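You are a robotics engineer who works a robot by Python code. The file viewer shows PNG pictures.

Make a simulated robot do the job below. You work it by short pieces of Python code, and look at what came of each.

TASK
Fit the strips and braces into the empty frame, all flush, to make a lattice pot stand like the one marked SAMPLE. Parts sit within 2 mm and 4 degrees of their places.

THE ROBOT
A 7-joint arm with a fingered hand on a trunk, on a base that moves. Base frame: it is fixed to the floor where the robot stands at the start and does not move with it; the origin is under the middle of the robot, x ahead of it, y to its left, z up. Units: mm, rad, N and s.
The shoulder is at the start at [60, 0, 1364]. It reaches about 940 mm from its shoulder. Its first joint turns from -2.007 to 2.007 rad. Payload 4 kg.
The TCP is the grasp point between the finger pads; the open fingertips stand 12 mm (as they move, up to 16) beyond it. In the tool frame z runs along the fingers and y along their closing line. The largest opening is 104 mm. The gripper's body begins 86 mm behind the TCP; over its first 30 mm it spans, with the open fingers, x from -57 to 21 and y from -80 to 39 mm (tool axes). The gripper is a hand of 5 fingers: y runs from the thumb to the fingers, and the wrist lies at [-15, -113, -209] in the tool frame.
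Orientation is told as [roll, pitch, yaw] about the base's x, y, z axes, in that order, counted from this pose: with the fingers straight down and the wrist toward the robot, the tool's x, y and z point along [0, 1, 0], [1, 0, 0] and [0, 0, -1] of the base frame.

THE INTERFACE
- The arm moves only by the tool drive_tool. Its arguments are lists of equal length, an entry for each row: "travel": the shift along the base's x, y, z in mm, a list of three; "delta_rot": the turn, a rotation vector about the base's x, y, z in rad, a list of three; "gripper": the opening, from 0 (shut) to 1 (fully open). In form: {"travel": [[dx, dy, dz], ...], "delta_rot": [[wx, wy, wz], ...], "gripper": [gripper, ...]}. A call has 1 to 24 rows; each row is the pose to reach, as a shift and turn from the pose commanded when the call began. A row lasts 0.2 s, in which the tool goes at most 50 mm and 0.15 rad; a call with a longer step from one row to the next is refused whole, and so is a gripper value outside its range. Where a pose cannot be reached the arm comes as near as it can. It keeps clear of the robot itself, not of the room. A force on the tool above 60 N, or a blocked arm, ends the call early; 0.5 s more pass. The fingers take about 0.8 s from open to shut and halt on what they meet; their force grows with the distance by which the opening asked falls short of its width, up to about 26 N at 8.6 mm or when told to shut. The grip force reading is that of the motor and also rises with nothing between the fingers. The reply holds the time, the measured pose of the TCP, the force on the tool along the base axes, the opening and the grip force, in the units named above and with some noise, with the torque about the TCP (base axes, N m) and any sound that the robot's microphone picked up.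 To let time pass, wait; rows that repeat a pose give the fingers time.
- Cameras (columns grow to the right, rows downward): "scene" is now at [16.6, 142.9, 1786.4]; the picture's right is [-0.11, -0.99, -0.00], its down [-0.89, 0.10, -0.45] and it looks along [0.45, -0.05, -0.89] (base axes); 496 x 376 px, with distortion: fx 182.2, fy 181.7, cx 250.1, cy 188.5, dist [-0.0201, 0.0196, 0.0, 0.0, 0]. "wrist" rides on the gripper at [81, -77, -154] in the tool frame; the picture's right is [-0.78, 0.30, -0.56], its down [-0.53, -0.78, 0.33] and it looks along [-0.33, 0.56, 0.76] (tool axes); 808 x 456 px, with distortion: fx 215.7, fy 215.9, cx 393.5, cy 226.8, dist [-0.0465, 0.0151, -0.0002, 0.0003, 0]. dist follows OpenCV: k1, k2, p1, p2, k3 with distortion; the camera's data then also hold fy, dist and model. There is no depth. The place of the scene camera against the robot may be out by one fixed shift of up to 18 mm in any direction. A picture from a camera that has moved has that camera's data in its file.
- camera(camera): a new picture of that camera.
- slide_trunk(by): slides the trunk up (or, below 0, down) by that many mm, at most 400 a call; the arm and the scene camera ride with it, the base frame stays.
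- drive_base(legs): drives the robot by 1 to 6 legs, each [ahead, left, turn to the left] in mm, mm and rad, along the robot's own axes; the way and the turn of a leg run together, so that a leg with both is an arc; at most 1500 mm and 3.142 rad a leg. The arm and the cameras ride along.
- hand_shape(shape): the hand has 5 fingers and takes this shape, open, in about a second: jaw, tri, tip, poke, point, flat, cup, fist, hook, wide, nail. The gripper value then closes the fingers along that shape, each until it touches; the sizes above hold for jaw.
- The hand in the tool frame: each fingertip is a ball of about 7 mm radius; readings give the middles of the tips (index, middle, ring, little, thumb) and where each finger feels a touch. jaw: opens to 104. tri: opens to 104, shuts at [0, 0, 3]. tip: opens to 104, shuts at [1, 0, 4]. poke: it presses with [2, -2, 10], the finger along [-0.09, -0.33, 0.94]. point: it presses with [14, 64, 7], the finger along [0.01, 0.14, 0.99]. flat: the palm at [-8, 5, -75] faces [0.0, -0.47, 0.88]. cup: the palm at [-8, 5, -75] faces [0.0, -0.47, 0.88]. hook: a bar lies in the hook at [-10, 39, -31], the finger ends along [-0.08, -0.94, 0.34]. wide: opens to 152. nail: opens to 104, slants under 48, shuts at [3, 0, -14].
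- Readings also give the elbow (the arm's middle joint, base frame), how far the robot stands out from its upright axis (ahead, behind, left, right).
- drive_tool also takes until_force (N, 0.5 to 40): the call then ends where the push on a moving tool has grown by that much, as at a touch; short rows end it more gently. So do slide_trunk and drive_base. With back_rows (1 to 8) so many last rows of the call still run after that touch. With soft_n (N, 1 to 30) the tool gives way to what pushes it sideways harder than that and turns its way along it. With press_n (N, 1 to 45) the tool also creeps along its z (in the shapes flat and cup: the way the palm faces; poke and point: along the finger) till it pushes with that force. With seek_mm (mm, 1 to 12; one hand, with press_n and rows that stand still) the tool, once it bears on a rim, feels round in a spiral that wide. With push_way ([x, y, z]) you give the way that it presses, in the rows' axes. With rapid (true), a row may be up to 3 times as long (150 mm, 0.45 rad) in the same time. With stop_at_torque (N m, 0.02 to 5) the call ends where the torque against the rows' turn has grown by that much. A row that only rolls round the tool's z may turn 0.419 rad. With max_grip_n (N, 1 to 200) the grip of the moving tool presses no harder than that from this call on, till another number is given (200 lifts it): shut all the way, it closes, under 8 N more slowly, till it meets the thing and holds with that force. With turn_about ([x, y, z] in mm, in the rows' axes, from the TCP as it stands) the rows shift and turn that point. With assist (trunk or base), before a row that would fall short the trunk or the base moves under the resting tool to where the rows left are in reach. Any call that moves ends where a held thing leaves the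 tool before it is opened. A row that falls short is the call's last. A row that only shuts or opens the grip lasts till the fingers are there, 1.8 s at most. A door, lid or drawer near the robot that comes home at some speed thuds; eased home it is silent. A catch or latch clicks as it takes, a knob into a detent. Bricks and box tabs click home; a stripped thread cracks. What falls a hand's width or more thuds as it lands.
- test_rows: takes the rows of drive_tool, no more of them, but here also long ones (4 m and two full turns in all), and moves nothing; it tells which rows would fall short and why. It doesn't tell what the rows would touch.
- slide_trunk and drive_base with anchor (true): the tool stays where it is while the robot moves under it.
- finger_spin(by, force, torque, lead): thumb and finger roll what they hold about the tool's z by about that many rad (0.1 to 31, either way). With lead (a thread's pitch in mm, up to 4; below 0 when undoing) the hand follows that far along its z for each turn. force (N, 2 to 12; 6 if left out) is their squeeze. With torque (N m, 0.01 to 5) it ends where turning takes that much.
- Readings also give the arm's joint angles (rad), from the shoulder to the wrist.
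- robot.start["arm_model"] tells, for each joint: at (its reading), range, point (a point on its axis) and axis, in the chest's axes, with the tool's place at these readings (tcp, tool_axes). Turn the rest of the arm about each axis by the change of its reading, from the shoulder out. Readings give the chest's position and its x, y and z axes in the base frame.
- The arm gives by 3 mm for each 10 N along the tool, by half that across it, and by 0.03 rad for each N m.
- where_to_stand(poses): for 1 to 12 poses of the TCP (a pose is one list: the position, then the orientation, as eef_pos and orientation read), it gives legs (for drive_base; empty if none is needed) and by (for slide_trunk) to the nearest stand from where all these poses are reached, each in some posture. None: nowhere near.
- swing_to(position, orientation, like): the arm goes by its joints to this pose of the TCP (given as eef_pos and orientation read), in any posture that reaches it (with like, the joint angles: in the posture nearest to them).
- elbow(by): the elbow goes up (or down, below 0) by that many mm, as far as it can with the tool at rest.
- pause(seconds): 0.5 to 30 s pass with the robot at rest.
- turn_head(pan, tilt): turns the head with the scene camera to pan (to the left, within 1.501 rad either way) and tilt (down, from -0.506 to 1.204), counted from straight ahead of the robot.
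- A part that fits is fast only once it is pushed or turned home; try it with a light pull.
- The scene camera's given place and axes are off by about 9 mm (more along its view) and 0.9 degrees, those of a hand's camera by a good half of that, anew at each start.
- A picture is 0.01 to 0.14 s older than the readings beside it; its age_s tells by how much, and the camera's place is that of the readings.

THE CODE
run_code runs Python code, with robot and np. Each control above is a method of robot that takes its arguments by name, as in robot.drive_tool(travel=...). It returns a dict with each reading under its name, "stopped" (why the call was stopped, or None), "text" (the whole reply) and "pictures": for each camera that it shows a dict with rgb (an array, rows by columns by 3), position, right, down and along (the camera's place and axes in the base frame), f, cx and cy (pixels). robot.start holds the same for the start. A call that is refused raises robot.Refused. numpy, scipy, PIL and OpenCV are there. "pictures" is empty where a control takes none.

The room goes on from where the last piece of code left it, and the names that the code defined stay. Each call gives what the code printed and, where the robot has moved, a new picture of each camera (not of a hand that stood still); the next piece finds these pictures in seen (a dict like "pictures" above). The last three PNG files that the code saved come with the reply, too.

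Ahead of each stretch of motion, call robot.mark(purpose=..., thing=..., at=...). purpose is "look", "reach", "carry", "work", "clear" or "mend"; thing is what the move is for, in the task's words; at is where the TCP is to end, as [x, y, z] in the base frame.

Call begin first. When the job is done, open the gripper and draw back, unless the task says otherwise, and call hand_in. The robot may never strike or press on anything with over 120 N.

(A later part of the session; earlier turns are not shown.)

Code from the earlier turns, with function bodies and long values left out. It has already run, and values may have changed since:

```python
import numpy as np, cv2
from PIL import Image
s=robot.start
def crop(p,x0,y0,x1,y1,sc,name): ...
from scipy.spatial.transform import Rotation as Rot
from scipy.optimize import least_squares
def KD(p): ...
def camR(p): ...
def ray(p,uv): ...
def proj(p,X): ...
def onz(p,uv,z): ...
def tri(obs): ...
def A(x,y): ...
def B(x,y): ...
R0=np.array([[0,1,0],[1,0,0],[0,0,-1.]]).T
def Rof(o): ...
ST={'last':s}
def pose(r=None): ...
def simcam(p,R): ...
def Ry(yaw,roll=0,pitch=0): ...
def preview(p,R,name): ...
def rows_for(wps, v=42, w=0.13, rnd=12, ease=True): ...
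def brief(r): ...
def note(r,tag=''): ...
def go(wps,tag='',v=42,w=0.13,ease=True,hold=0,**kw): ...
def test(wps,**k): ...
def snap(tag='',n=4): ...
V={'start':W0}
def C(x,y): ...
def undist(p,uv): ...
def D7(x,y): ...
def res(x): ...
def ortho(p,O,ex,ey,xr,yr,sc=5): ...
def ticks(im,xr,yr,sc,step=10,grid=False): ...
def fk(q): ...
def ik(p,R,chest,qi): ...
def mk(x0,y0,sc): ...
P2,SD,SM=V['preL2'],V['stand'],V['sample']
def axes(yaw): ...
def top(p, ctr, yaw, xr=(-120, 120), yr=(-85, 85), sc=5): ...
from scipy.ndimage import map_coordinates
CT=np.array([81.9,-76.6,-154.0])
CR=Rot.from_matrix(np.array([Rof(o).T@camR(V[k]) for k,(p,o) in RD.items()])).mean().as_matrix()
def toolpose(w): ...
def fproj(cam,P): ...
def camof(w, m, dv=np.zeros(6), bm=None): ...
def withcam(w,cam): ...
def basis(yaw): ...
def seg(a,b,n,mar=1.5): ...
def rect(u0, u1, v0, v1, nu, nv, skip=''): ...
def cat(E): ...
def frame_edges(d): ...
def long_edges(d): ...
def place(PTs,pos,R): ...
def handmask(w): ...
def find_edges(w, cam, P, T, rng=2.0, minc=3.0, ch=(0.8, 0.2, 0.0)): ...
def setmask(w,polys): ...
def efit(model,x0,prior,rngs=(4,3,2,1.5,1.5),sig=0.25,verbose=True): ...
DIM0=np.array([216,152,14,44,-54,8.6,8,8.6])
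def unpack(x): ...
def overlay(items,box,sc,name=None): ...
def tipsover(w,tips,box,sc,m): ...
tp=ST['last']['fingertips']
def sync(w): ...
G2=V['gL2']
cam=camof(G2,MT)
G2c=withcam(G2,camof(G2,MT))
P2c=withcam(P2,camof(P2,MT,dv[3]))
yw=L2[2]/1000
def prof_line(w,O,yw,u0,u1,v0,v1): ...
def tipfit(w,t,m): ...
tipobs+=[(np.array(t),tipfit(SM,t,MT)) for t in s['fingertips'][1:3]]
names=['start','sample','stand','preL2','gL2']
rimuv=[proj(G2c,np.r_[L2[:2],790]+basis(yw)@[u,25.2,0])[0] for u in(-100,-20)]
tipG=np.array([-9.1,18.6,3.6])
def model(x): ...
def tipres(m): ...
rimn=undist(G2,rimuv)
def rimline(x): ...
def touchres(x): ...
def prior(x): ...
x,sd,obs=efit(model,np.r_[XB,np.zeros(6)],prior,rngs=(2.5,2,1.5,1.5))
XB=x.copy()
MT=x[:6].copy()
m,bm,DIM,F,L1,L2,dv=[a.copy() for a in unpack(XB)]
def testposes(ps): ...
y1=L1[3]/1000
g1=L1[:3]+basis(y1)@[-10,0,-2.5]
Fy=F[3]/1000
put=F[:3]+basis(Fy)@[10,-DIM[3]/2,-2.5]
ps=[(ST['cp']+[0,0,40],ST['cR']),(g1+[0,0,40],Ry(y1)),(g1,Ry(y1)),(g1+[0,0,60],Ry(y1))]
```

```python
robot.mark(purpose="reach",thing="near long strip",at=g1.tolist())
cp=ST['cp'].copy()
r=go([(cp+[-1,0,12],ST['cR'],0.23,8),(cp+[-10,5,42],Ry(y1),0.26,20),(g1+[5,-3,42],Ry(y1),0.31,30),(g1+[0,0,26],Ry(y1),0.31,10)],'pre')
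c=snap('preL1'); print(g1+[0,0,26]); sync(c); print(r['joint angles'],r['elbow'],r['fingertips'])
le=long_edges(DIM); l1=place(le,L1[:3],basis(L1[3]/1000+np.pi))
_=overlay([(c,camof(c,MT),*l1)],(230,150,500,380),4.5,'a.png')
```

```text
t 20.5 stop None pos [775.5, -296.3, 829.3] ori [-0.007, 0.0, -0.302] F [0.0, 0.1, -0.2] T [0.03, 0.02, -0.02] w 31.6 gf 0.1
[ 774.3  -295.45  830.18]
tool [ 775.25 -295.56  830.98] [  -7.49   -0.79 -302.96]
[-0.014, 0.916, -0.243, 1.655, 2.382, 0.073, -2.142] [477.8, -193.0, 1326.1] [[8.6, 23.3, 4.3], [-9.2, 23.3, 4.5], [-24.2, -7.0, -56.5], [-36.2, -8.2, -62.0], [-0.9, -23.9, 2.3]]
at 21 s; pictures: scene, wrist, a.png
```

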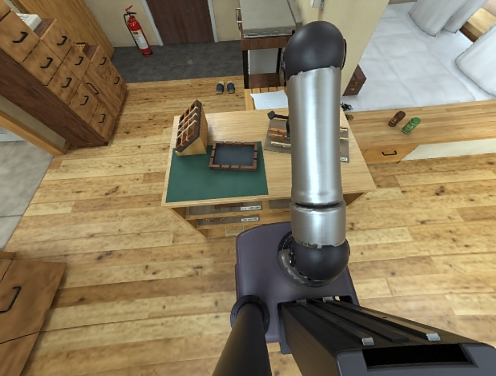

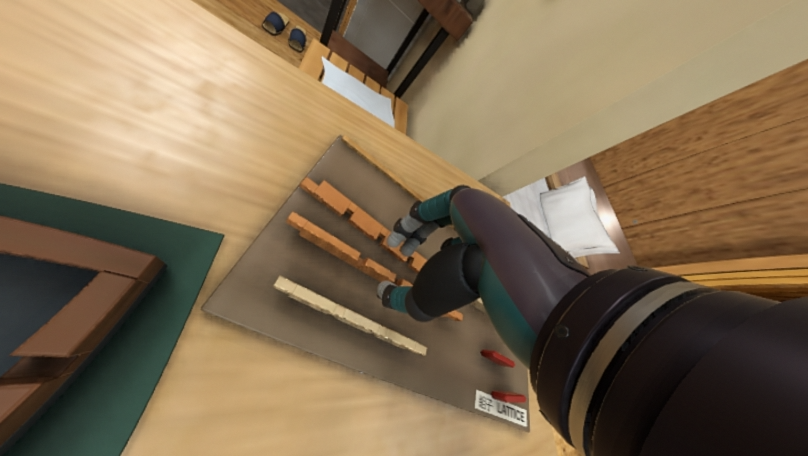

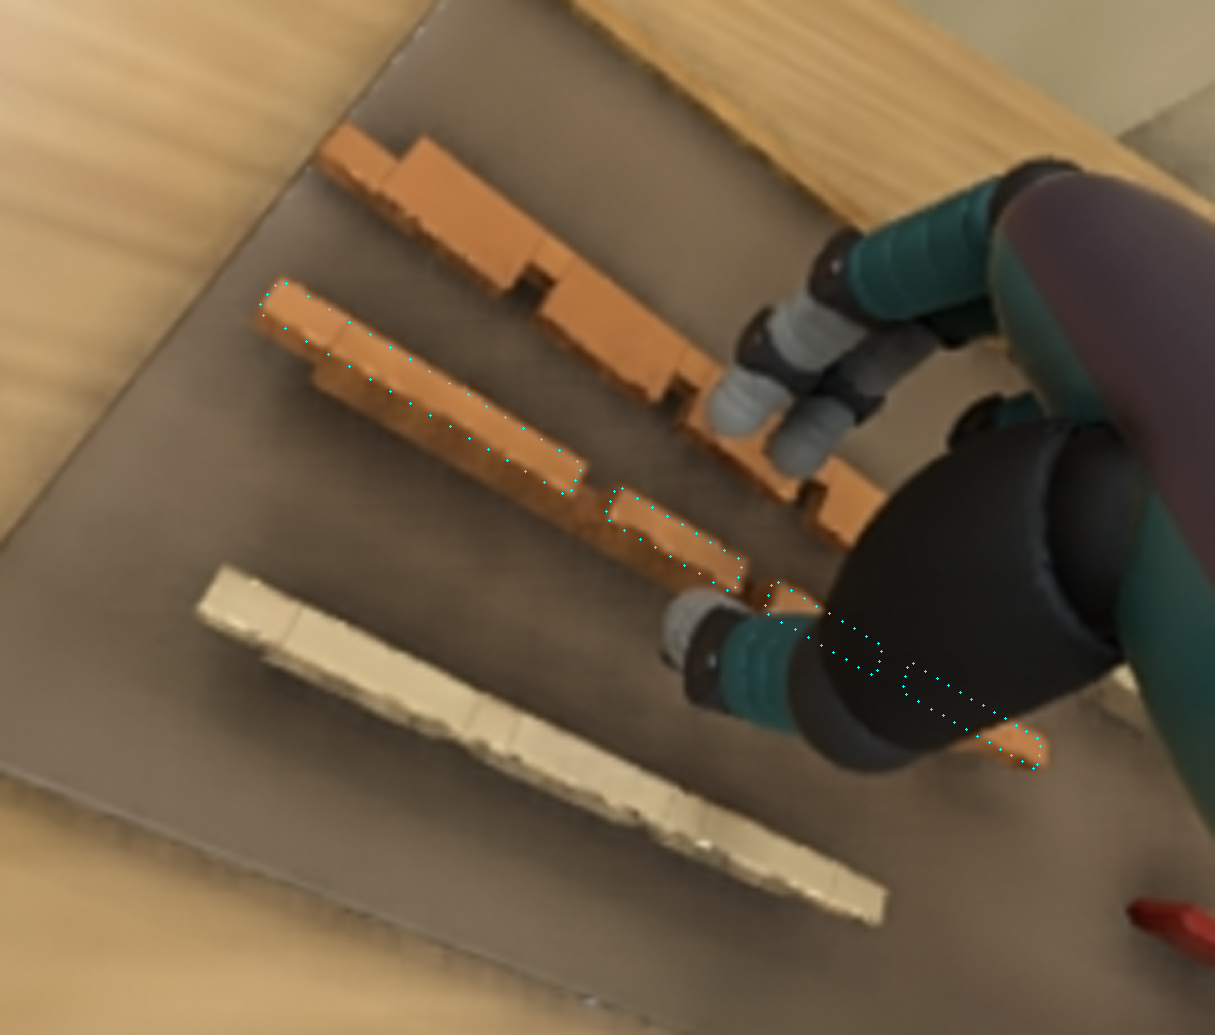

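```python
def automask(w,poly):
    setmask(w,poly)
handtri=[(384,241),(398,213),(462,180),(520,200),(808,280),(808,456),(540,456),(520,360),(482,305),(445,320),(420,326),(402,318),(378,311),(373,290),(380,277),(410,279),(416,262),(398,260)]
setmask(c,[handtri])
def fitflat(w,edges,x0,flip=0,rngs=(3,2,1.5),m=None,kw={}):
    cam=camof(w,MT if m is None else m); z=x0[2]
    mod=lambda x:[(w,cam,*place(edges,np.r_[x[:2],z],basis(x[2]/1000+flip)),kw)]
    x,sd,_=efit(mod,[x0[0],x0[1],x0[3]],lambda x:(x-[x0[0],x0[1],x0[3]])/[10,10,200],rngs=rngs)
    return np.r_[x[:2],z,x[2]]
L1n=fitflat(c,le,L1,np.pi); print(L1,L1n)
y1=L1n[3]/1000; g1=L1n[:3]+basis(y1)@[-10,0,-2.5]
def line(p,R,g,step,**kw):
    n=max(1,int(np.ceil(np.linalg.norm(np.array(p)-ST['cp'])/step)))
    d=np.array(p)-ST['cp']; w=Rot.from_matrix(R@ST['cR'].T).as_rotvec()
    first=kw.pop('first',None)
    tr=[];dr=[]
    for i in range(1,n+1):
        f=i/n; fl=min(1,i/first) if first else f
        tr.append([d[0]*fl,d[1]*fl,d[2]*f]); dr.append((w*fl).tolist())
    for _ in range(kw.pop('hold',0)): tr.append(tr[-1]); dr.append(dr[-1])
    r=robot.drive_tool(travel=tr,delta_rot=dr,gripper=[g]*len(tr),**kw)
    if r['stopped']: ST['cp'],ST['cR']=pose(r)
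    else: ST['cp'],ST['cR']=np.array(p,float),R
    ST['g']=g; return note(r)
r=line(g1,Ry(y1),0.31,4,first=2,until_force=2.5)
c=snap('gL1'); print(g1); sync(c); print(r.get('touch'),r['fingertips'],r['joint angles'])
setmask(c,[handtri]); print(fitflat(c,le,L1n,np.pi))
```

```text
edges [(63, 0.21)]
[ 771.33 -304.99  806.68 -301.81] [ 771.89 -306.14  806.68 -300.99]
t 22.4 stop None pos [774.4, -295.6, 802.1] ori [0.001, 0.001, -0.304] F [-0.4, -0.3, 0.2] T [0.04, -0.04, -0.01] w 31.6 gf 0.0
[ 774.85 -296.58  804.18]
tool [ 774.34 -296.68  802.23] [   0.45    1.75 -300.97]
[None, [-9.1, 30.4, 7.4], None, None, None] [[8.6, 23.3, 4.3], [-9.2, 23.3, 4.5], [-24.2, -7.0, -56.5], [-36.2, -8.2, -62.0], [-0.9, -23.9, 2.3]] [-0.049, 0.991, -0.298, 1.635, 2.407, 0.138, -2.115]
edges [(72, 0.19)]
[ 770.96 -305.88  806.68 -299.99]
at 22 s; pictures: scene, wrist
```

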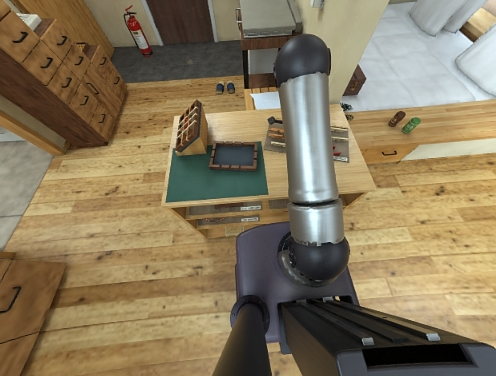

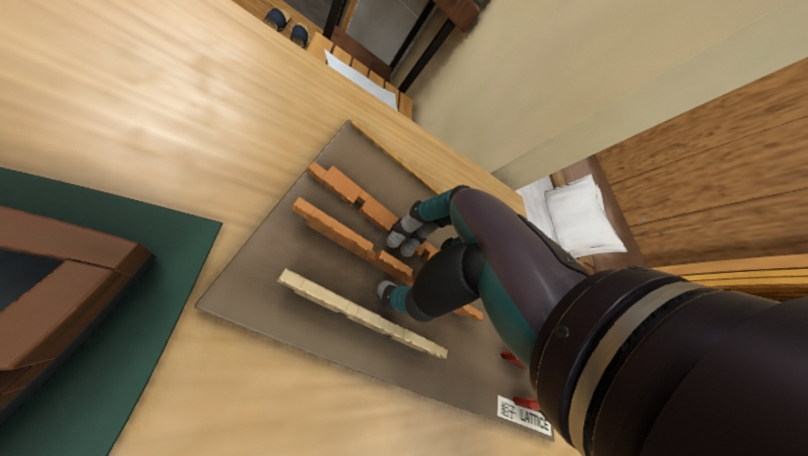

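```python
def grip(gs,**kw):
    n=len(gs); r=robot.drive_tool(travel=[[0,0,0]]*n,delta_rot=[[0,0,0]]*n,gripper=list(gs),**kw); ST['g']=gs[-1]; return note(r)
r=grip([0.2,0.13,0.08,0.0],max_grip_n=16); print(r.get('touch'),r['fingertips'])
c=snap('cL1'); sync(c)
crop(c,270,170,500,340,5,'a.png')
```

```text
t 24.8 stop None pos [774.3, -295.6, 801.8] ori [0.001, 0.001, -0.304] F [-0.5, 0.6, 0.0] T [-0.04, 0.02, -0.01] w 7.5 gf 16.0
[[8.2, 3.7, 3.3], [-9.0, 3.7, 2.9], None, None, [-0.4, -3.8, 2.3]] [[7.7, 8.4, 3.1], [-9.9, 9.5, 2.9], [-24.5, -6.9, -63.2], [-35.7, -7.0, -67.9], [0.2, -9.4, 2.1]]
tool [ 774.16 -296.71  801.83] [   0.18    2.09 -301.14]
at 25 s; pictures: scene, wrist, a.png
```

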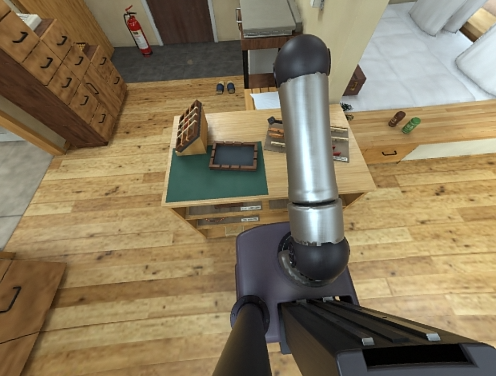

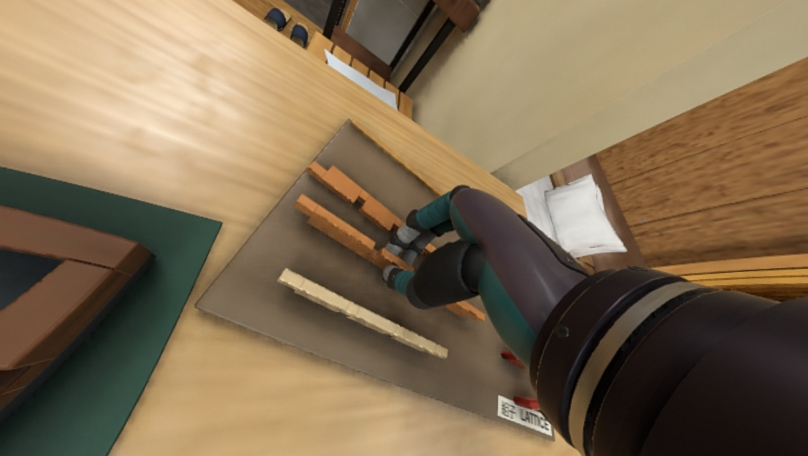

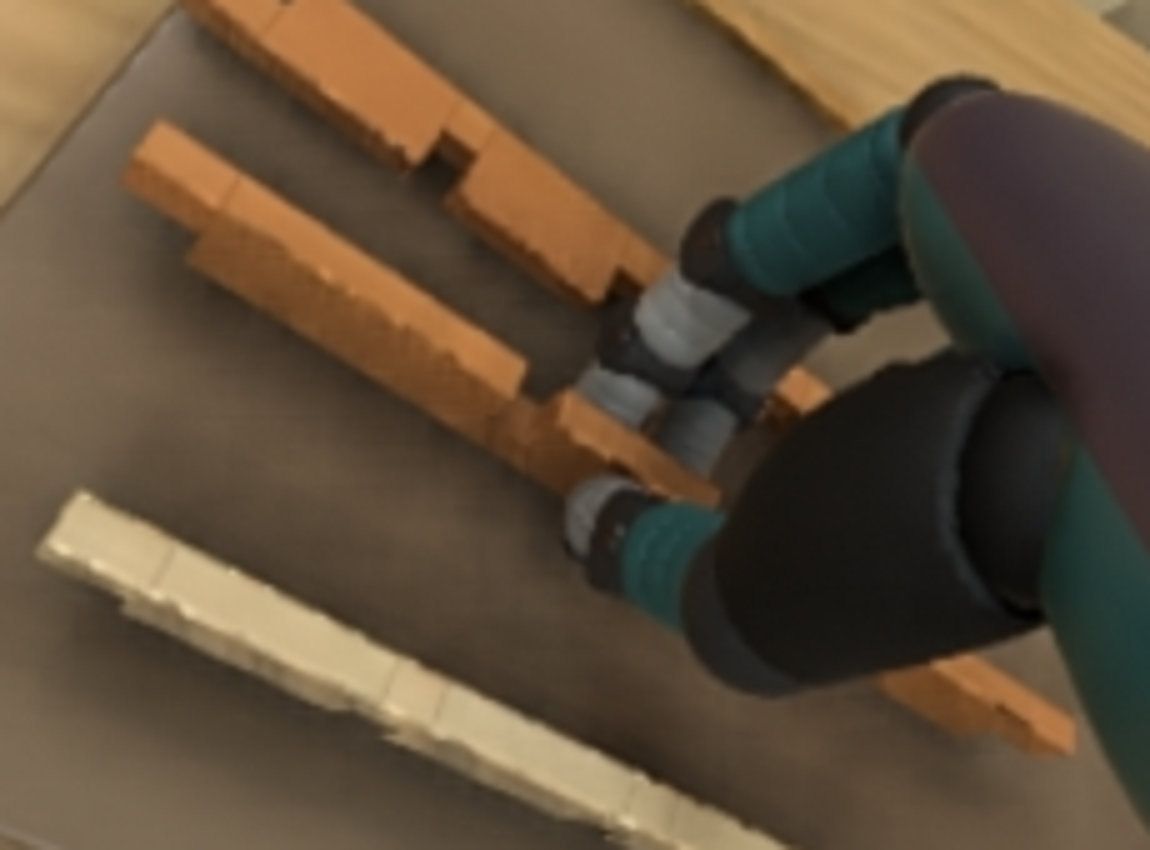

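```python
robot.mark(purpose="carry",thing="near long strip",at=put.tolist())
cp=ST['cp'].copy(); ye=Fy+np.pi
r=go([(cp+[0,0,10],Ry(y1),0,7),(cp+[0,0,40],Ry(y1),0,18),(cp+[-8,20,75],Ry(y1+0.45),0,30)],w=0.12)
print(r['joint angles'],r['elbow'])
c=snap('liftL1'); sync(c)
hov=np.r_[put[:2],848]
wp=[([725,-170,880],Ry(y1+0.45+1.4),0),([676,-42,872],Ry(ye-0.1),0),(hov,Ry(ye),0,18)]
t=test(wp,w=0.145); print(len(rows_for(wp,w=0.145)['travel']))
```

```text
t 27.2 stop None pos [765.2, -277.4, 878.7] ori [0.006, -0.003, 0.146] F [0.4, -0.4, 0.4] T [-0.02, 0.01, 0.01] w 7.8 gf 16.0
[0.716, 0.915, 0.661, 1.672, 2.004, -0.185, -2.637] [407.8, -376.9, 1327.6]
tool [ 766.89 -278.5   877.4 ] [  3.11  -5.89 146.87]
would fall short: row 4, 5, 6, 7, 8, 9, 10, 11, 12, 13, 14, 15, 16, 17, 18, 19, 20, 21, 22, 23 (row 4: joint 7 at its end (1 is at the shoulder); short by 11.0 mm and 0.122 rad; another posture of the arm reaches the last pose; with assist the robot looks for a place from which the rows are in reach)
fingertips at the last pose, as now bent (base frame): [[661.0, -33.0, 845.0], [663.0, -16.0, 845.0], [679.0, -1.0, 914.0], [682.0, 9.0, 918.0], [680.0, -28.0, 847.0]]
23
at 27 s; pictures: scene, wrist
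```

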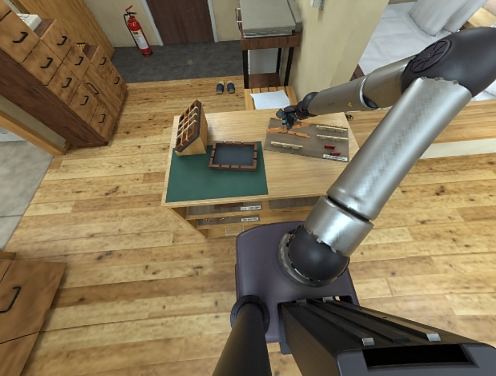

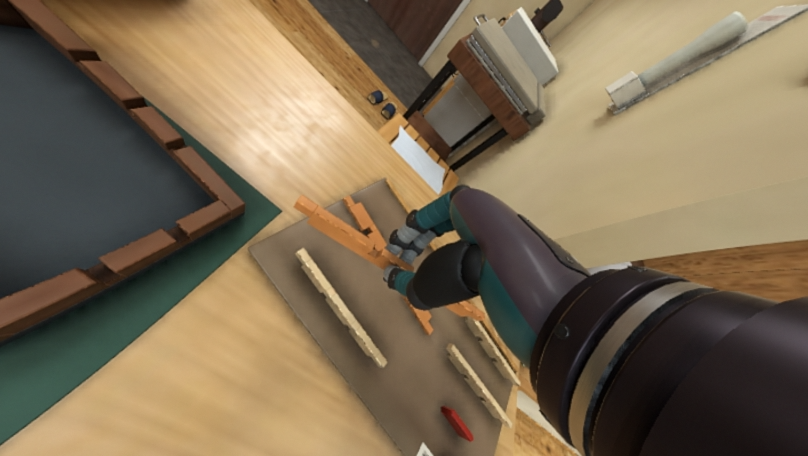

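```python
qn=np.array(r['joint angles']); ch=np.array(r['chest position'])
cp=ST['cp'].copy()
for nm,wp in [('late turn',[([740,-170,880],Ry(0.15),0),([700,-110,880],Ry(1.5),0),([676,-42,872],Ry(ye-0.1),0)]),
              ('pull in',[([700,-220,880],Ry(0.2),0),([680,-130,880],Ry(1.5),0),([676,-42,872],Ry(ye-0.1),0)])]:
    print(nm); testposes([(a[0],a[1]) for a in wp])
# joint-space swing to a mid pose
for ym,pm in((1.5,[725,-170,890]),(1.2,[735,-200,890])):
    qm,e=ik(np.array(pm),Ry(ym),ch,np.array([0.0,0.95,0.0,1.55,1.2,0.9,-2.2])); print(qm,e)
    for t in np.linspace(0,1,7):
        a,b,_=fk(qn+(qm-qn)*t); print(a+ch,Rot.from_matrix(b@R0.T).as_euler('xyz'))
```

```text
late turn
every row is in reach
fingertips at the last pose, as now bent (base frame): [[665.0, -46.0, 869.0], [670.0, -29.0, 869.0], [686.0, -16.0, 938.0], [691.0, -6.0, 942.0], [685.0, -43.0, 871.0]]
pull in
every row is in reach
fingertips at the last pose, as now bent (base frame): [[665.0, -46.0, 869.0], [670.0, -29.0, 869.0], [686.0, -16.0, 938.0], [691.0, -6.0, 942.0], [685.0, -43.0, 871.0]]
[ 0.05  0.91 -0.18  1.38  0.9   1.13 -2.18] 0.0002427904336611151
[ 766.03 -275.37  879.32] [ 0.   -0.01  0.15]
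[ 803.68 -265.33  884.68] [-0.08 -0.15  0.32]
[ 824.39 -240.83  891.08] [-0.16 -0.23  0.54]
[ 824.97 -209.42  893.73] [-0.21 -0.25  0.79]
[ 805.48 -181.36  891.57] [-0.21 -0.2   1.05]
[ 769.82 -166.35  887.98] [-0.14 -0.12  1.29]
[ 725. -170.  890.] [-0.  -0.   1.5]
[ 0.09  0.88 -0.2   1.46  1.02  0.99 -2.08] 0.00018412660980536186
[ 766.03 -275.37  879.32] [ 0.   -0.01  0.15]
[ 795.62 -271.27  880.66] [-0.07 -0.12  0.27]
[ 812.61 -255.97  884.29] [-0.12 -0.19  0.44]
[ 814.48 -234.42  886.73] [-0.15 -0.21  0.64]
[ 800.61 -213.6   886.85] [-0.15 -0.18  0.84]
[ 772.79 -200.5   886.48] [-0.1  -0.11  1.03]
[ 735. -200.  890.] [-0.  -0.   1.2]
at 27 s; pictures: scene, wrist
```

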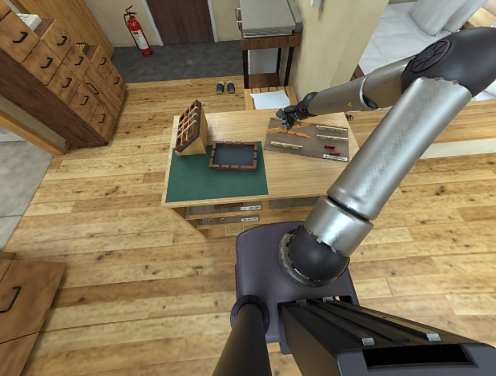

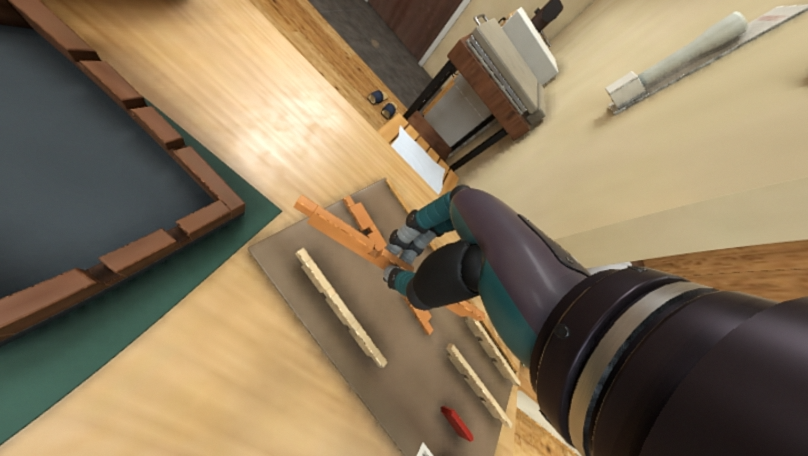

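```python
wp1=[([700,-220,882],Ry(0.2),0,28),([684,-140,882],Ry(1.3),0)]
t=test(wp1,w=0.13)
if 'every row' in t['text']:
    r=go(wp1,w=0.13); print(r['joint angles'],r['elbow'])
    wp2=[([674,-40,872],Ry(ye-0.1),0),(hov,Ry(ye),0,14)]
    t=test(wp2,w=0.13)
    if 'every row' in t['text'] and not r['stopped']:
        c=snap('midL1'); sync(c)
        r=go(wp2,w=0.13); print(r['joint angles'],r['elbow'],r.get('touch'))
        c=snap('hovL1'); sync(c)
        crop(c,240,130,540,400,4.5,'a.png')
```

```text
every row is in reach
fingertips at the last pose, as now bent (base frame): [[679.0, -128.0, 879.0], [695.0, -132.0, 879.0], [708.0, -149.0, 948.0], [718.0, -154.0, 952.0], [682.0, -147.0, 881.0]]
t 30.8 stop None pos [682.2, -138.6, 881.8] ori [-0.002, 0.004, 1.301] F [-0.5, 0.1, 0.8] T [0.04, 0.01, 0.02] w 7.4 gf 16.4
[0.22, 0.784, 0.145, 1.67, 0.815, 0.77, -2.051] [441.0, -249.7, 1360.0]
every row is in reach
fingertips at the last pose, as now bent (base frame): [[661.0, -33.0, 845.0], [663.0, -16.0, 845.0], [679.0, -1.0, 914.0], [682.0, 9.0, 918.0], [680.0, -28.0, 847.0]]
tool [ 683.37 -138.32  881.46] [  -2.8     4.82 1301.09]
t 35.0 stop None pos [672.2, -27.8, 847.0] ori [0.006, -0.008, 2.981] F [-0.6, 0.0, -0.3] T [-0.02, 0.01, 0.02] w 7.4 gf 15.4
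[-0.159, 1.168, 0.25, 1.018, 0.054, 1.557, -2.672] [516.4, -147.1, 1250.4] [[7.7, 4.1, 2.9], [-9.1, 3.7, 3.3], None, None, [-0.7, -3.3, 1.9]]
tool [672.75 -26.29 846.15] [   4.68   -6.92 2981.65]
at 35 s; pictures: scene, wrist, a.png
```

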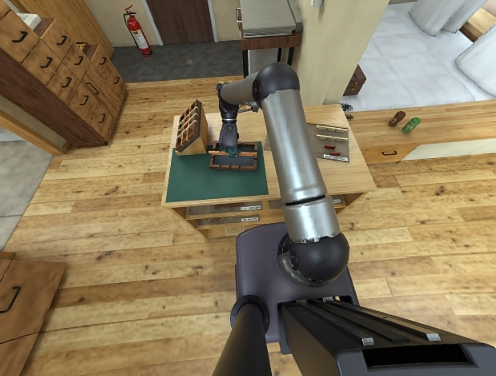

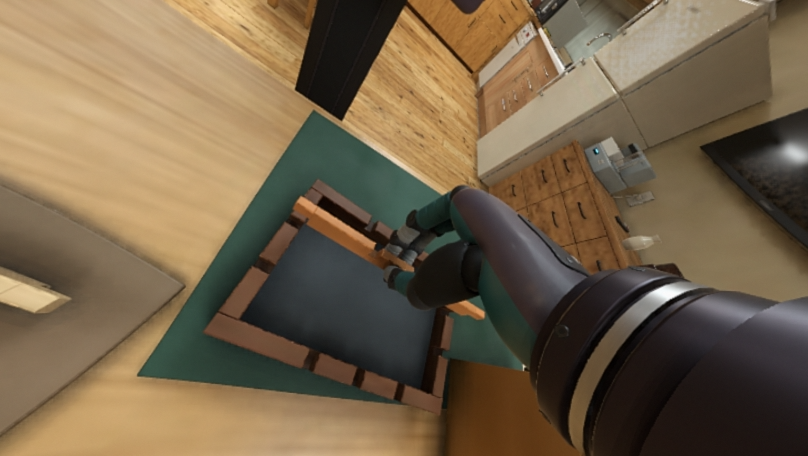

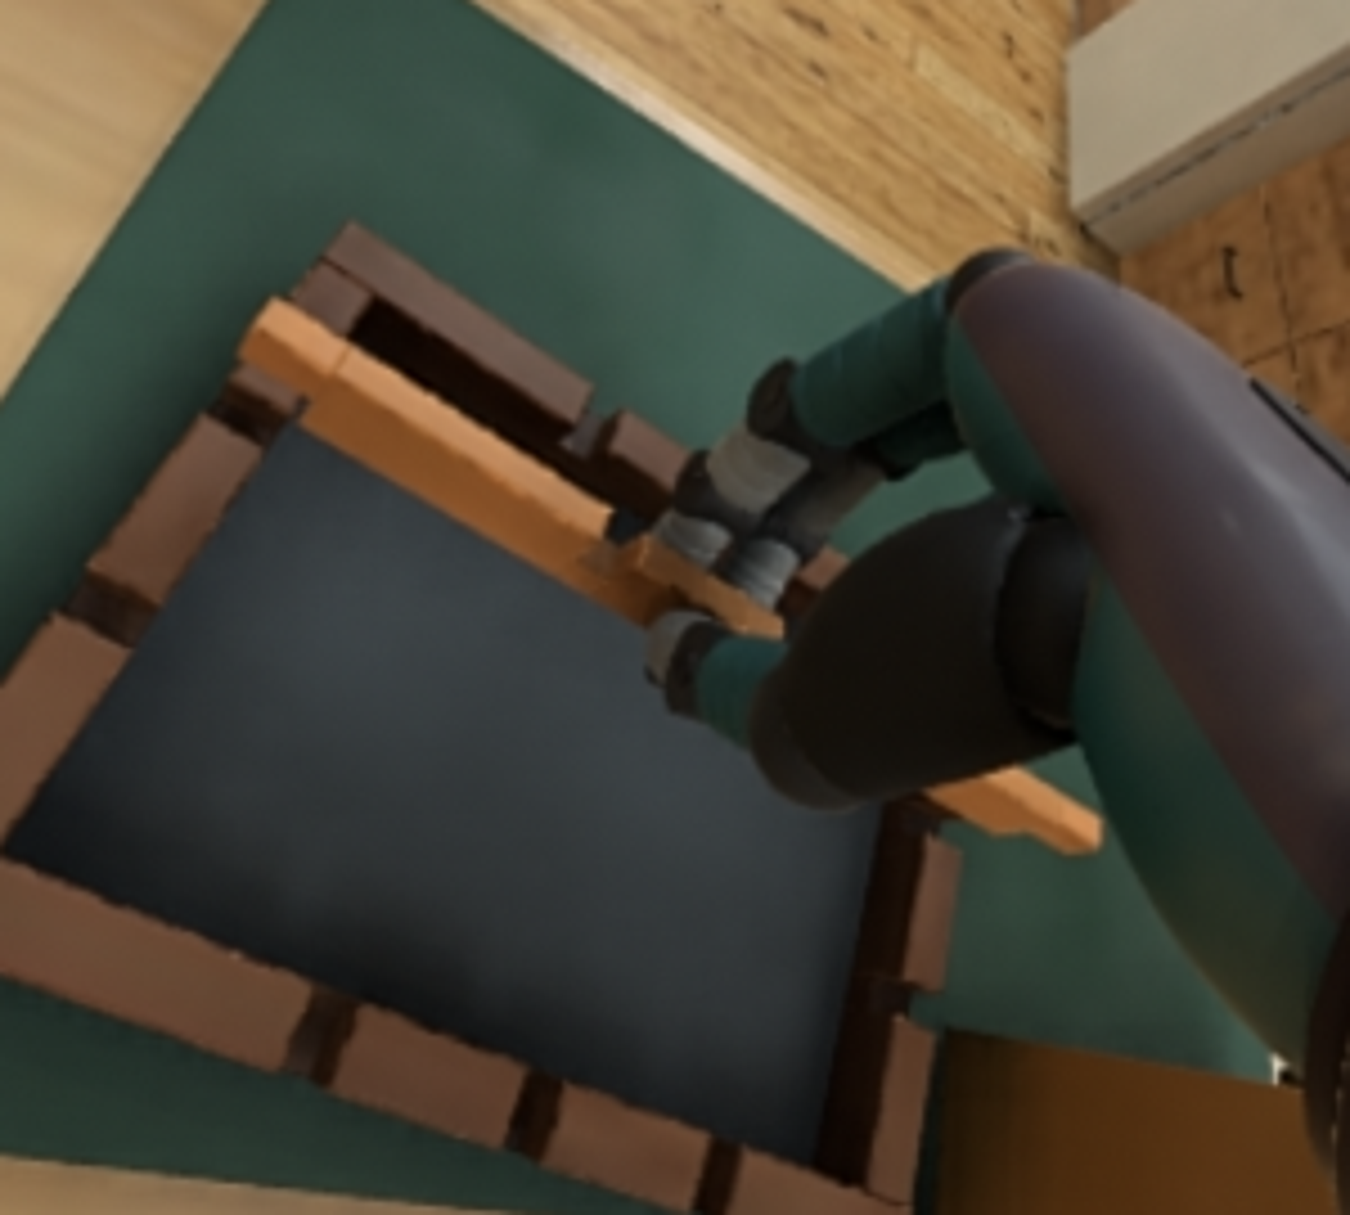

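```python
f_=mk(240,130,4.5)
closedtri=[[f_(*p) for p in [(652,528),(672,480),(700,445),(742,420),(748,375),(790,352),(945,272),(1000,240),(1110,275),(2560,700),(2560,1470),(1330,1470),(1300,1070),(1160,960),(1070,750),(990,775),(880,808),(810,815),(745,755),(700,722),(660,712),(640,670),(642,630),(680,604),(740,622),(785,632),(790,615),(735,585),(700,560)]]]
def profile(kind,d=None):
    d=DIM if d is None else d
    L,Wd,wl,pi,s0,sw,th,nw=d[:8]; H=HH; h=nw/2; t=TEN
    if kind=='long':
        P=[(-L/2,0),(-L/2,-H/2),(-L/2+t,-H/2),(-L/2+t,-H),(L/2-t,-H),(L/2-t,-H/2),(L/2,-H/2),(L/2,0)]
        for k in(2,1,0): u=s0+k*pi; P+=[(u+h,0),(u+h,-H/2),(u-h,-H/2),(u-h,0)]
    else:
        L=Wd; P=[(-L/2,0),(-L/2,-H/2),(-L/2+t,-H/2),(-L/2+t,-H)]
        for u in(-pi/2,pi/2): P+=[(u-h,-H),(u-h,-H/2),(u+h,-H/2),(u+h,-H)]
        P+=[(L/2-t,-H),(L/2-t,-H/2),(L/2,-H/2),(L/2,0)]
    return np.array(P),th    # counter-clockwise in (u,w)
HH=20.0; TEN=14.0
from matplotlib.path import Path as MPath
def inside(prof,th,X,e=0.0):
    return MPath(prof).contains_points(X[:,[0,2]])&(np.abs(X[:,1])<th/2+e)
def hidden(prof,th,P,o):
    # P, o in the part's own axes: does the ray to the camera pass through the part
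    D=o-P; D/=np.linalg.norm(D,axis=1)[:,None]
    ts=np.arange(0.5,70,0.5); X=(P[:,None]+ts[None,:,None]*D[:,None]).reshape(-1,3)
    return inside(prof,th,X,-0.05).reshape(len(P),-1).any(1)
def prism_edges(prof,th,o,step=2.5):
    sil=[];cre=[]; n=len(prof); sv=1 if o[1]>0 else -1; sidevis=abs(o[1])>th/2
    def p3(p,v): return np.array([p[0],v,p[1]])
    vis=[]
    for i in range(n):
        a,b=prof[i],prof[(i+1)%n]; t=b-a; N=np.array([t[1],0,-t[0]]); vis.append(N@(o-p3(a,0))>0)
    def add(lst,a,b):
        L=np.linalg.norm(b-a); lst.append(seg(a,b,max(2,int(L/step)),min(1.8,L/3)))
    for i in range(n):
        a,b=prof[i],prof[(i+1)%n]; topf=(b[0]<a[0]) and abs(a[1])<1e-6
        # band face, counter-clockwise from outside: (a,-) -> (a,+) -> (b,+) -> (b,-)
        for sg,(A_,B_) in((1,(p3(a,th/2),p3(b,th/2))),(-1,(p3(b,-th/2),p3(a,-th/2)))):
            sf=sidevis and sg==sv
            if vis[i] and not sf: add(sil,A_,B_)
            elif sf and not vis[i]: add(sil,B_,A_)
            elif sf and vis[i] and topf: add(cre,A_,B_)
        j=(i+1)%n; A_,B_=p3(b,th/2),p3(b,-th/2)
        if vis[i] and not vis[j]: add(sil,A_,B_)
        elif vis[j] and not vis[i]: add(sil,B_,A_)
        elif vis[i] and vis[j]:
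            if topf: add(cre,A_,B_)
            elif prof[(j+1)%n][0]<b[0] and abs(b[1])<1e-6: add(cre,B_,A_)
    out=[]
    for lst,issil in((sil,1),(cre,0)):
        if not lst: out.append((np.zeros((0,3)),np.zeros((0,3)))); continue
        P,T=cat(lst); ok=~hidden(prof,th,P,o)
        if issil:   # drop edges that lie in front of the part itself
            D=P-o; D/=np.linalg.norm(D,axis=1)[:,None]; Nn=np.cross(D,T); Nn/=np.linalg.norm(Nn,axis=1)[:,None]
            Q=P+Nn*1.0+D*35; ok&=~hidden(prof,th,Q,o)
        out.append((P[ok],T[ok]))
    return out
def prism_mask(prof,th,pos,R,cam,dil=2):
    m=np.zeros((456,808),np.uint8); n=len(prof)
    A_=fproj(cam,np.c_[prof[:,0],np.full(n,th/2),prof[:,1]]@R.T+pos); B_=fproj(cam,np.c_[prof[:,0],np.full(n,-th/2),prof[:,1]]@R.T+pos)
    for poly in [A_,B_]+[np.array([A_[i],A_[(i+1)%n],B_[(i+1)%n],B_[i]]) for i in range(n)]: cv2.fillPoly(m,[np.round(poly).astype(np.int32)],1)
    return cv2.dilate(m,np.ones((2*dil+1,2*dil+1),np.uint8))
SIL={'long':dict(ch=(0.9,-0.2,-0.7),minc=6),'short':dict(ch=(0.2,0.8,0.0),minc=8)}
def fitpart(w,kind,pos,R,cam,sig=(3,0.6,3,40,40,40),rngs=(4,3,2,1.5,1.5),creases=True,prof=None,kw=None):
    prof,th=prof or profile(kind); sig=np.array(sig,float); pos0,Ra=np.array(pos),R
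    sil,cre=prism_edges(prof,th,R.T@(cam[0]-pos))
    def ps(x): return pos0+Ra@x[:3],Ra@Rot.from_rotvec(x[3:]/1000).as_matrix()
    def mod(x):
        out=[(w,cam,*place(sil,*ps(x)),kw or SIL[kind])]
        if creases and len(cre[0]): out.append((w,cam,*place(cre,*ps(x)),dict(minc=6)))
        return out
    x,sd,obs=efit(mod,np.zeros(6),lambda x:x/sig,rngs=rngs)
    print('part dx',x,'sd',sd); return (*ps(x),mod(x))
c=V['hovL1']; setmask(c,closedtri); cam=camof(c,MT); tp_,tR=toolpose(c)
# guess: the strip as it stood when the fingers closed
pc,Rc_=toolpose(V['cL1']); Rl=Rc_.T@basis(y1+np.pi); pl=Rc_.T@(L1n[:3]-pc); pl[1]=0.1; print(pl)
Rg=Rl@Rot.from_rotvec([0,0,-0.03]).as_matrix()
pos,R,items=fitpart(c,'long',tp_+tR@pl,tR@Rg,cam,sig=(3,1,3,100,40,40))
print('in hand',tR.T@(pos-tp_),1000*Rot.from_matrix(Rl.T@tR.T@R).as_rotvec())
_=overlay(items,(280,180,500,335),6,'a.png')
```

```text
Traceback (most recent call last):
  File "code33", line 16, in <module>
    from matplotlib.path import Path as MPath
ModuleNotFoundError: No module named 'matplotlib'
at 35 s; pictures: none, as the robot has not moved
```

```python
def inpoly(prof,Q):
    x,y=Q[:,0],Q[:,1]; ins=np.zeros(len(Q),bool)
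    for i in range(len(prof)):
        (x1,y1_),(x2,y2)=prof[i],prof[(i+1)%len(prof)]
        if y1_!=y2: ins^=((y1_>y)!=(y2>y))&(x<(x2-x1)*(y-y1_)/(y2-y1_)+x1)
    return ins
def inside(prof,th,X,e=0.0): return inpoly(prof,X[:,[0,2]])&(np.abs(X[:,1])<th/2+e)
def hidden(prof,th,P,o):
    D=o-P; D/=np.linalg.norm(D,axis=1)[:,None]
    ts=np.arange(0.5,70,0.5); X=(P[:,None]+ts[None,:,None]*D[:,None]).reshape(-1,3)
    return inside(prof,th,X,-0.05).reshape(len(P),-1).any(1)
def prism_edges(prof,th,o,step=2.5):
    sil=[];cre=[]; n=len(prof); sv=1 if o[1]>0 else -1; sidevis=abs(o[1])>th/2
    def p3(p,v): return np.array([p[0],v,p[1]])
    vis=[]
    for i in range(n):
        a,b=prof[i],prof[(i+1)%n]; t=b-a; N=np.array([t[1],0,-t[0]]); vis.append(N@(o-p3(a,0))>0)
    def add(lst,a,b):
        L=np.linalg.norm(b-a); lst.append(seg(a,b,max(2,int(L/step)),min(1.8,L/3)))
    for i in range(n):
        a,b=prof[i],prof[(i+1)%n]; topf=(b[0]<a[0]) and abs(a[1])<1e-6
        for sg,(A_,B_) in((1,(p3(a,th/2),p3(b,th/2))),(-1,(p3(b,-th/2),p3(a,-th/2)))):
            sf=sidevis and sg==sv
            if vis[i] and not sf: add(sil,A_,B_)
            elif sf and not vis[i]: add(sil,B_,A_)
            elif sf and vis[i] and topf: add(cre,A_,B_)
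        j=(i+1)%n; A_,B_=p3(b,th/2),p3(b,-th/2)
        if vis[i] and not vis[j]: add(sil,A_,B_)
        elif vis[j] and not vis[i]: add(sil,B_,A_)
        elif vis[i] and vis[j]:
            if topf: add(cre,A_,B_)
            elif prof[(j+1)%n][0]<b[0] and abs(b[1])<1e-6: add(cre,B_,A_)
    out=[]
    for lst,issil in((sil,1),(cre,0)):
        if not lst: out.append((np.zeros((0,3)),np.zeros((0,3)))); continue
        P,T=cat(lst); ok=~hidden(prof,th,P,o)
        if issil:
            D=P-o; D/=np.linalg.norm(D,axis=1)[:,None]; Nn=np.cross(D,T); Nn/=np.linalg.norm(Nn,axis=1)[:,None]
            Q=P+Nn*1.0+D*35; ok&=~hidden(prof,th,Q,o)
        out.append((P[ok],T[ok]))
    return out
def prism_mask(prof,th,pos,R,cam,dil=2):
    m=np.zeros((456,808),np.uint8); n=len(prof)
    A_=fproj(cam,np.c_[prof[:,0],np.full(n,th/2),prof[:,1]]@R.T+pos); B_=fproj(cam,np.c_[prof[:,0],np.full(n,-th/2),prof[:,1]]@R.T+pos)
    for poly in [A_,B_]+[np.array([A_[i],A_[(i+1)%n],B_[(i+1)%n],B_[i]]) for i in range(n)]: cv2.fillPoly(m,[np.round(poly).astype(np.int32)],1)
    return cv2.dilate(m,np.ones((2*dil+1,2*dil+1),np.uint8))
SIL={'long':dict(ch=(0.9,-0.2,-0.7),minc=6),'short':dict(ch=(0.2,0.8,0.0),minc=8)}
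def fitpart(w,kind,pos,R,cam,sig=(3,0.6,3,40,40,40),rngs=(4,3,2,1.5,1.5),creases=True,prof=None,kw=None):
    prof,th=prof or profile(kind); sig=np.array(sig,float); pos0,Ra=np.array(pos),R
    sil,cre=prism_edges(prof,th,R.T@(cam[0]-pos))
    def ps(x): return pos0+Ra@x[:3],Ra@Rot.from_rotvec(x[3:]/1000).as_matrix()
    def mod(x):
        out=[(w,cam,*place(sil,*ps(x)),kw or SIL[kind])]
        if creases and len(cre[0]): out.append((w,cam,*place(cre,*ps(x)),dict(minc=6)))
        return out
    x,sd,obs=efit(mod,np.zeros(6),lambda x:x/sig,rngs=rngs)
    print('part dx',x,'sd',sd); return (*ps(x),mod(x))
c=V['hovL1']; setmask(c,closedtri); cam=camof(c,MT); tp_,tR=toolpose(c)
pc,Rc_=toolpose(V['cL1']); Rl=Rc_.T@basis(y1+np.pi); pl=Rc_.T@(L1n[:3]-pc); pl[1]=0.1; print(pl)
Rg=Rl@Rot.from_rotvec([0,0,-0.03]).as_matrix()
pos,R,items=fitpart(c,'long',tp_+tR@pl,tR@Rg,cam,sig=(3,1,3,100,40,40))
print('in hand',tR.T@(pos-tp_),1000*Rot.from_matrix(Rl.T@tR.T@R).as_rotvec())
_=overlay(items,(280,180,500,335),6,'a.png')
```

```text
[-9.67  0.1  -4.86]
edges [(130, 0.11), (51, 0.52)]
part dx [-0.45 -1.4   0.63 75.07 10.46 28.88] sd [0.06 0.1  0.18 3.44 1.88 1.05]
in hand [-10.16   1.48  -5.48] [75.21  9.33 -1.1 ]
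at 35 s; pictures: a.png
```

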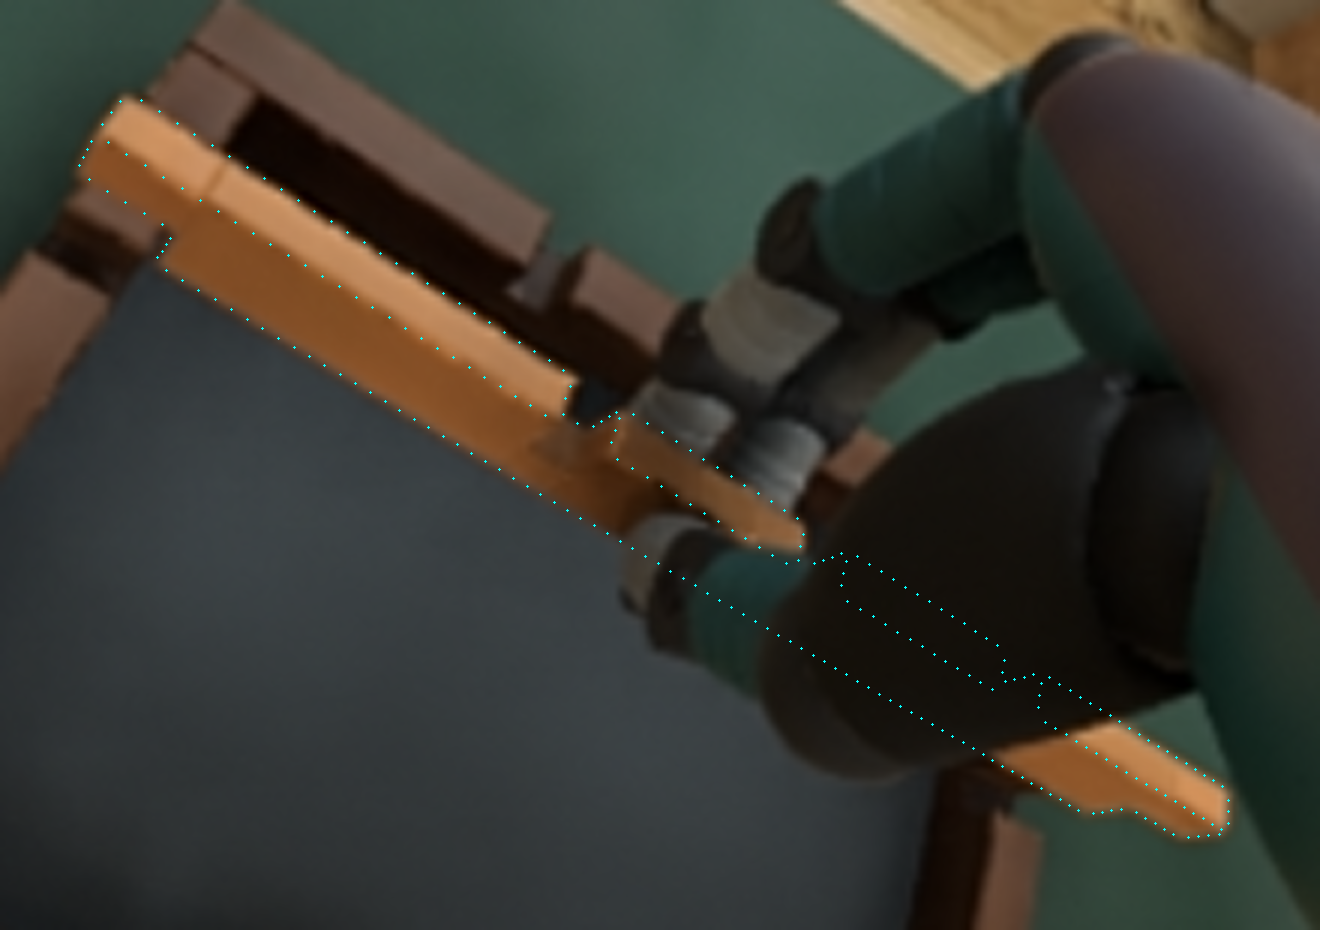

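```python
LUM=dict(ch=(0.3,0.59,0.11),minc=4)
for kw in (LUM,dict(ch=(0.8,0.2,0.0),minc=5)):
    p2,R2,items=fitpart(c,'long',pos,R,cam,sig=(3,3,3,100,40,40),rngs=(2,1.5,1.5),kw=kw)
    print('in hand',tR.T@(p2-tp_),1000*Rot.from_matrix(Rl.T@tR.T@R2).as_rotvec())
i1=overlay(items,(285,185,410,290),9)
w=V['gL1']; setmask(w,[handtri])
for kw in (SIL['long'],dict(ch=(0.8,0.2,0.0),minc=5)):
    p3,R3,items=fitpart(w,'long',L1n[:3],basis(y1+np.pi),camof(w,MT),sig=(3,3,3,100,40,40),rngs=(2,1.5,1.5),kw=kw)
i2=overlay(items,(285,185,410,290),9)
Image.fromarray(i1).save('a.png');Image.fromarray(i2).save('b.png')
```

```text
edges [(122, 0.1), (51, 0.51)]
part dx [ -0.11   0.01  -0.26 -11.35   1.11   0.22] sd [0.05 0.12 0.17 3.54 1.87 1.14]
in hand [-10.27   1.45  -5.23] [63.87 10.44 -0.79]
edges [(129, 0.11), (51, 0.51)]
part dx [-0.12 -0.01 -0.27 -9.43  1.21 -0.09] sd [0.06 0.12 0.18 3.5  1.87 1.14]
in hand [-10.28   1.48  -5.21] [65.79 10.55 -1.1 ]
edges [(124, 0.1), (52, 0.21)]
part dx [ -0.08   0.87  -0.05 -33.     3.     0.33] sd [0.05 0.09 0.15 2.78 1.72 0.87]
edges [(118, 0.1), (52, 0.21)]
part dx [ -0.15   0.77  -0.36 -34.02   4.84  -0.99] sd [0.07 0.1  0.18 2.85 1.94 0.99]
at 35 s; pictures: a.png, b.png
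```

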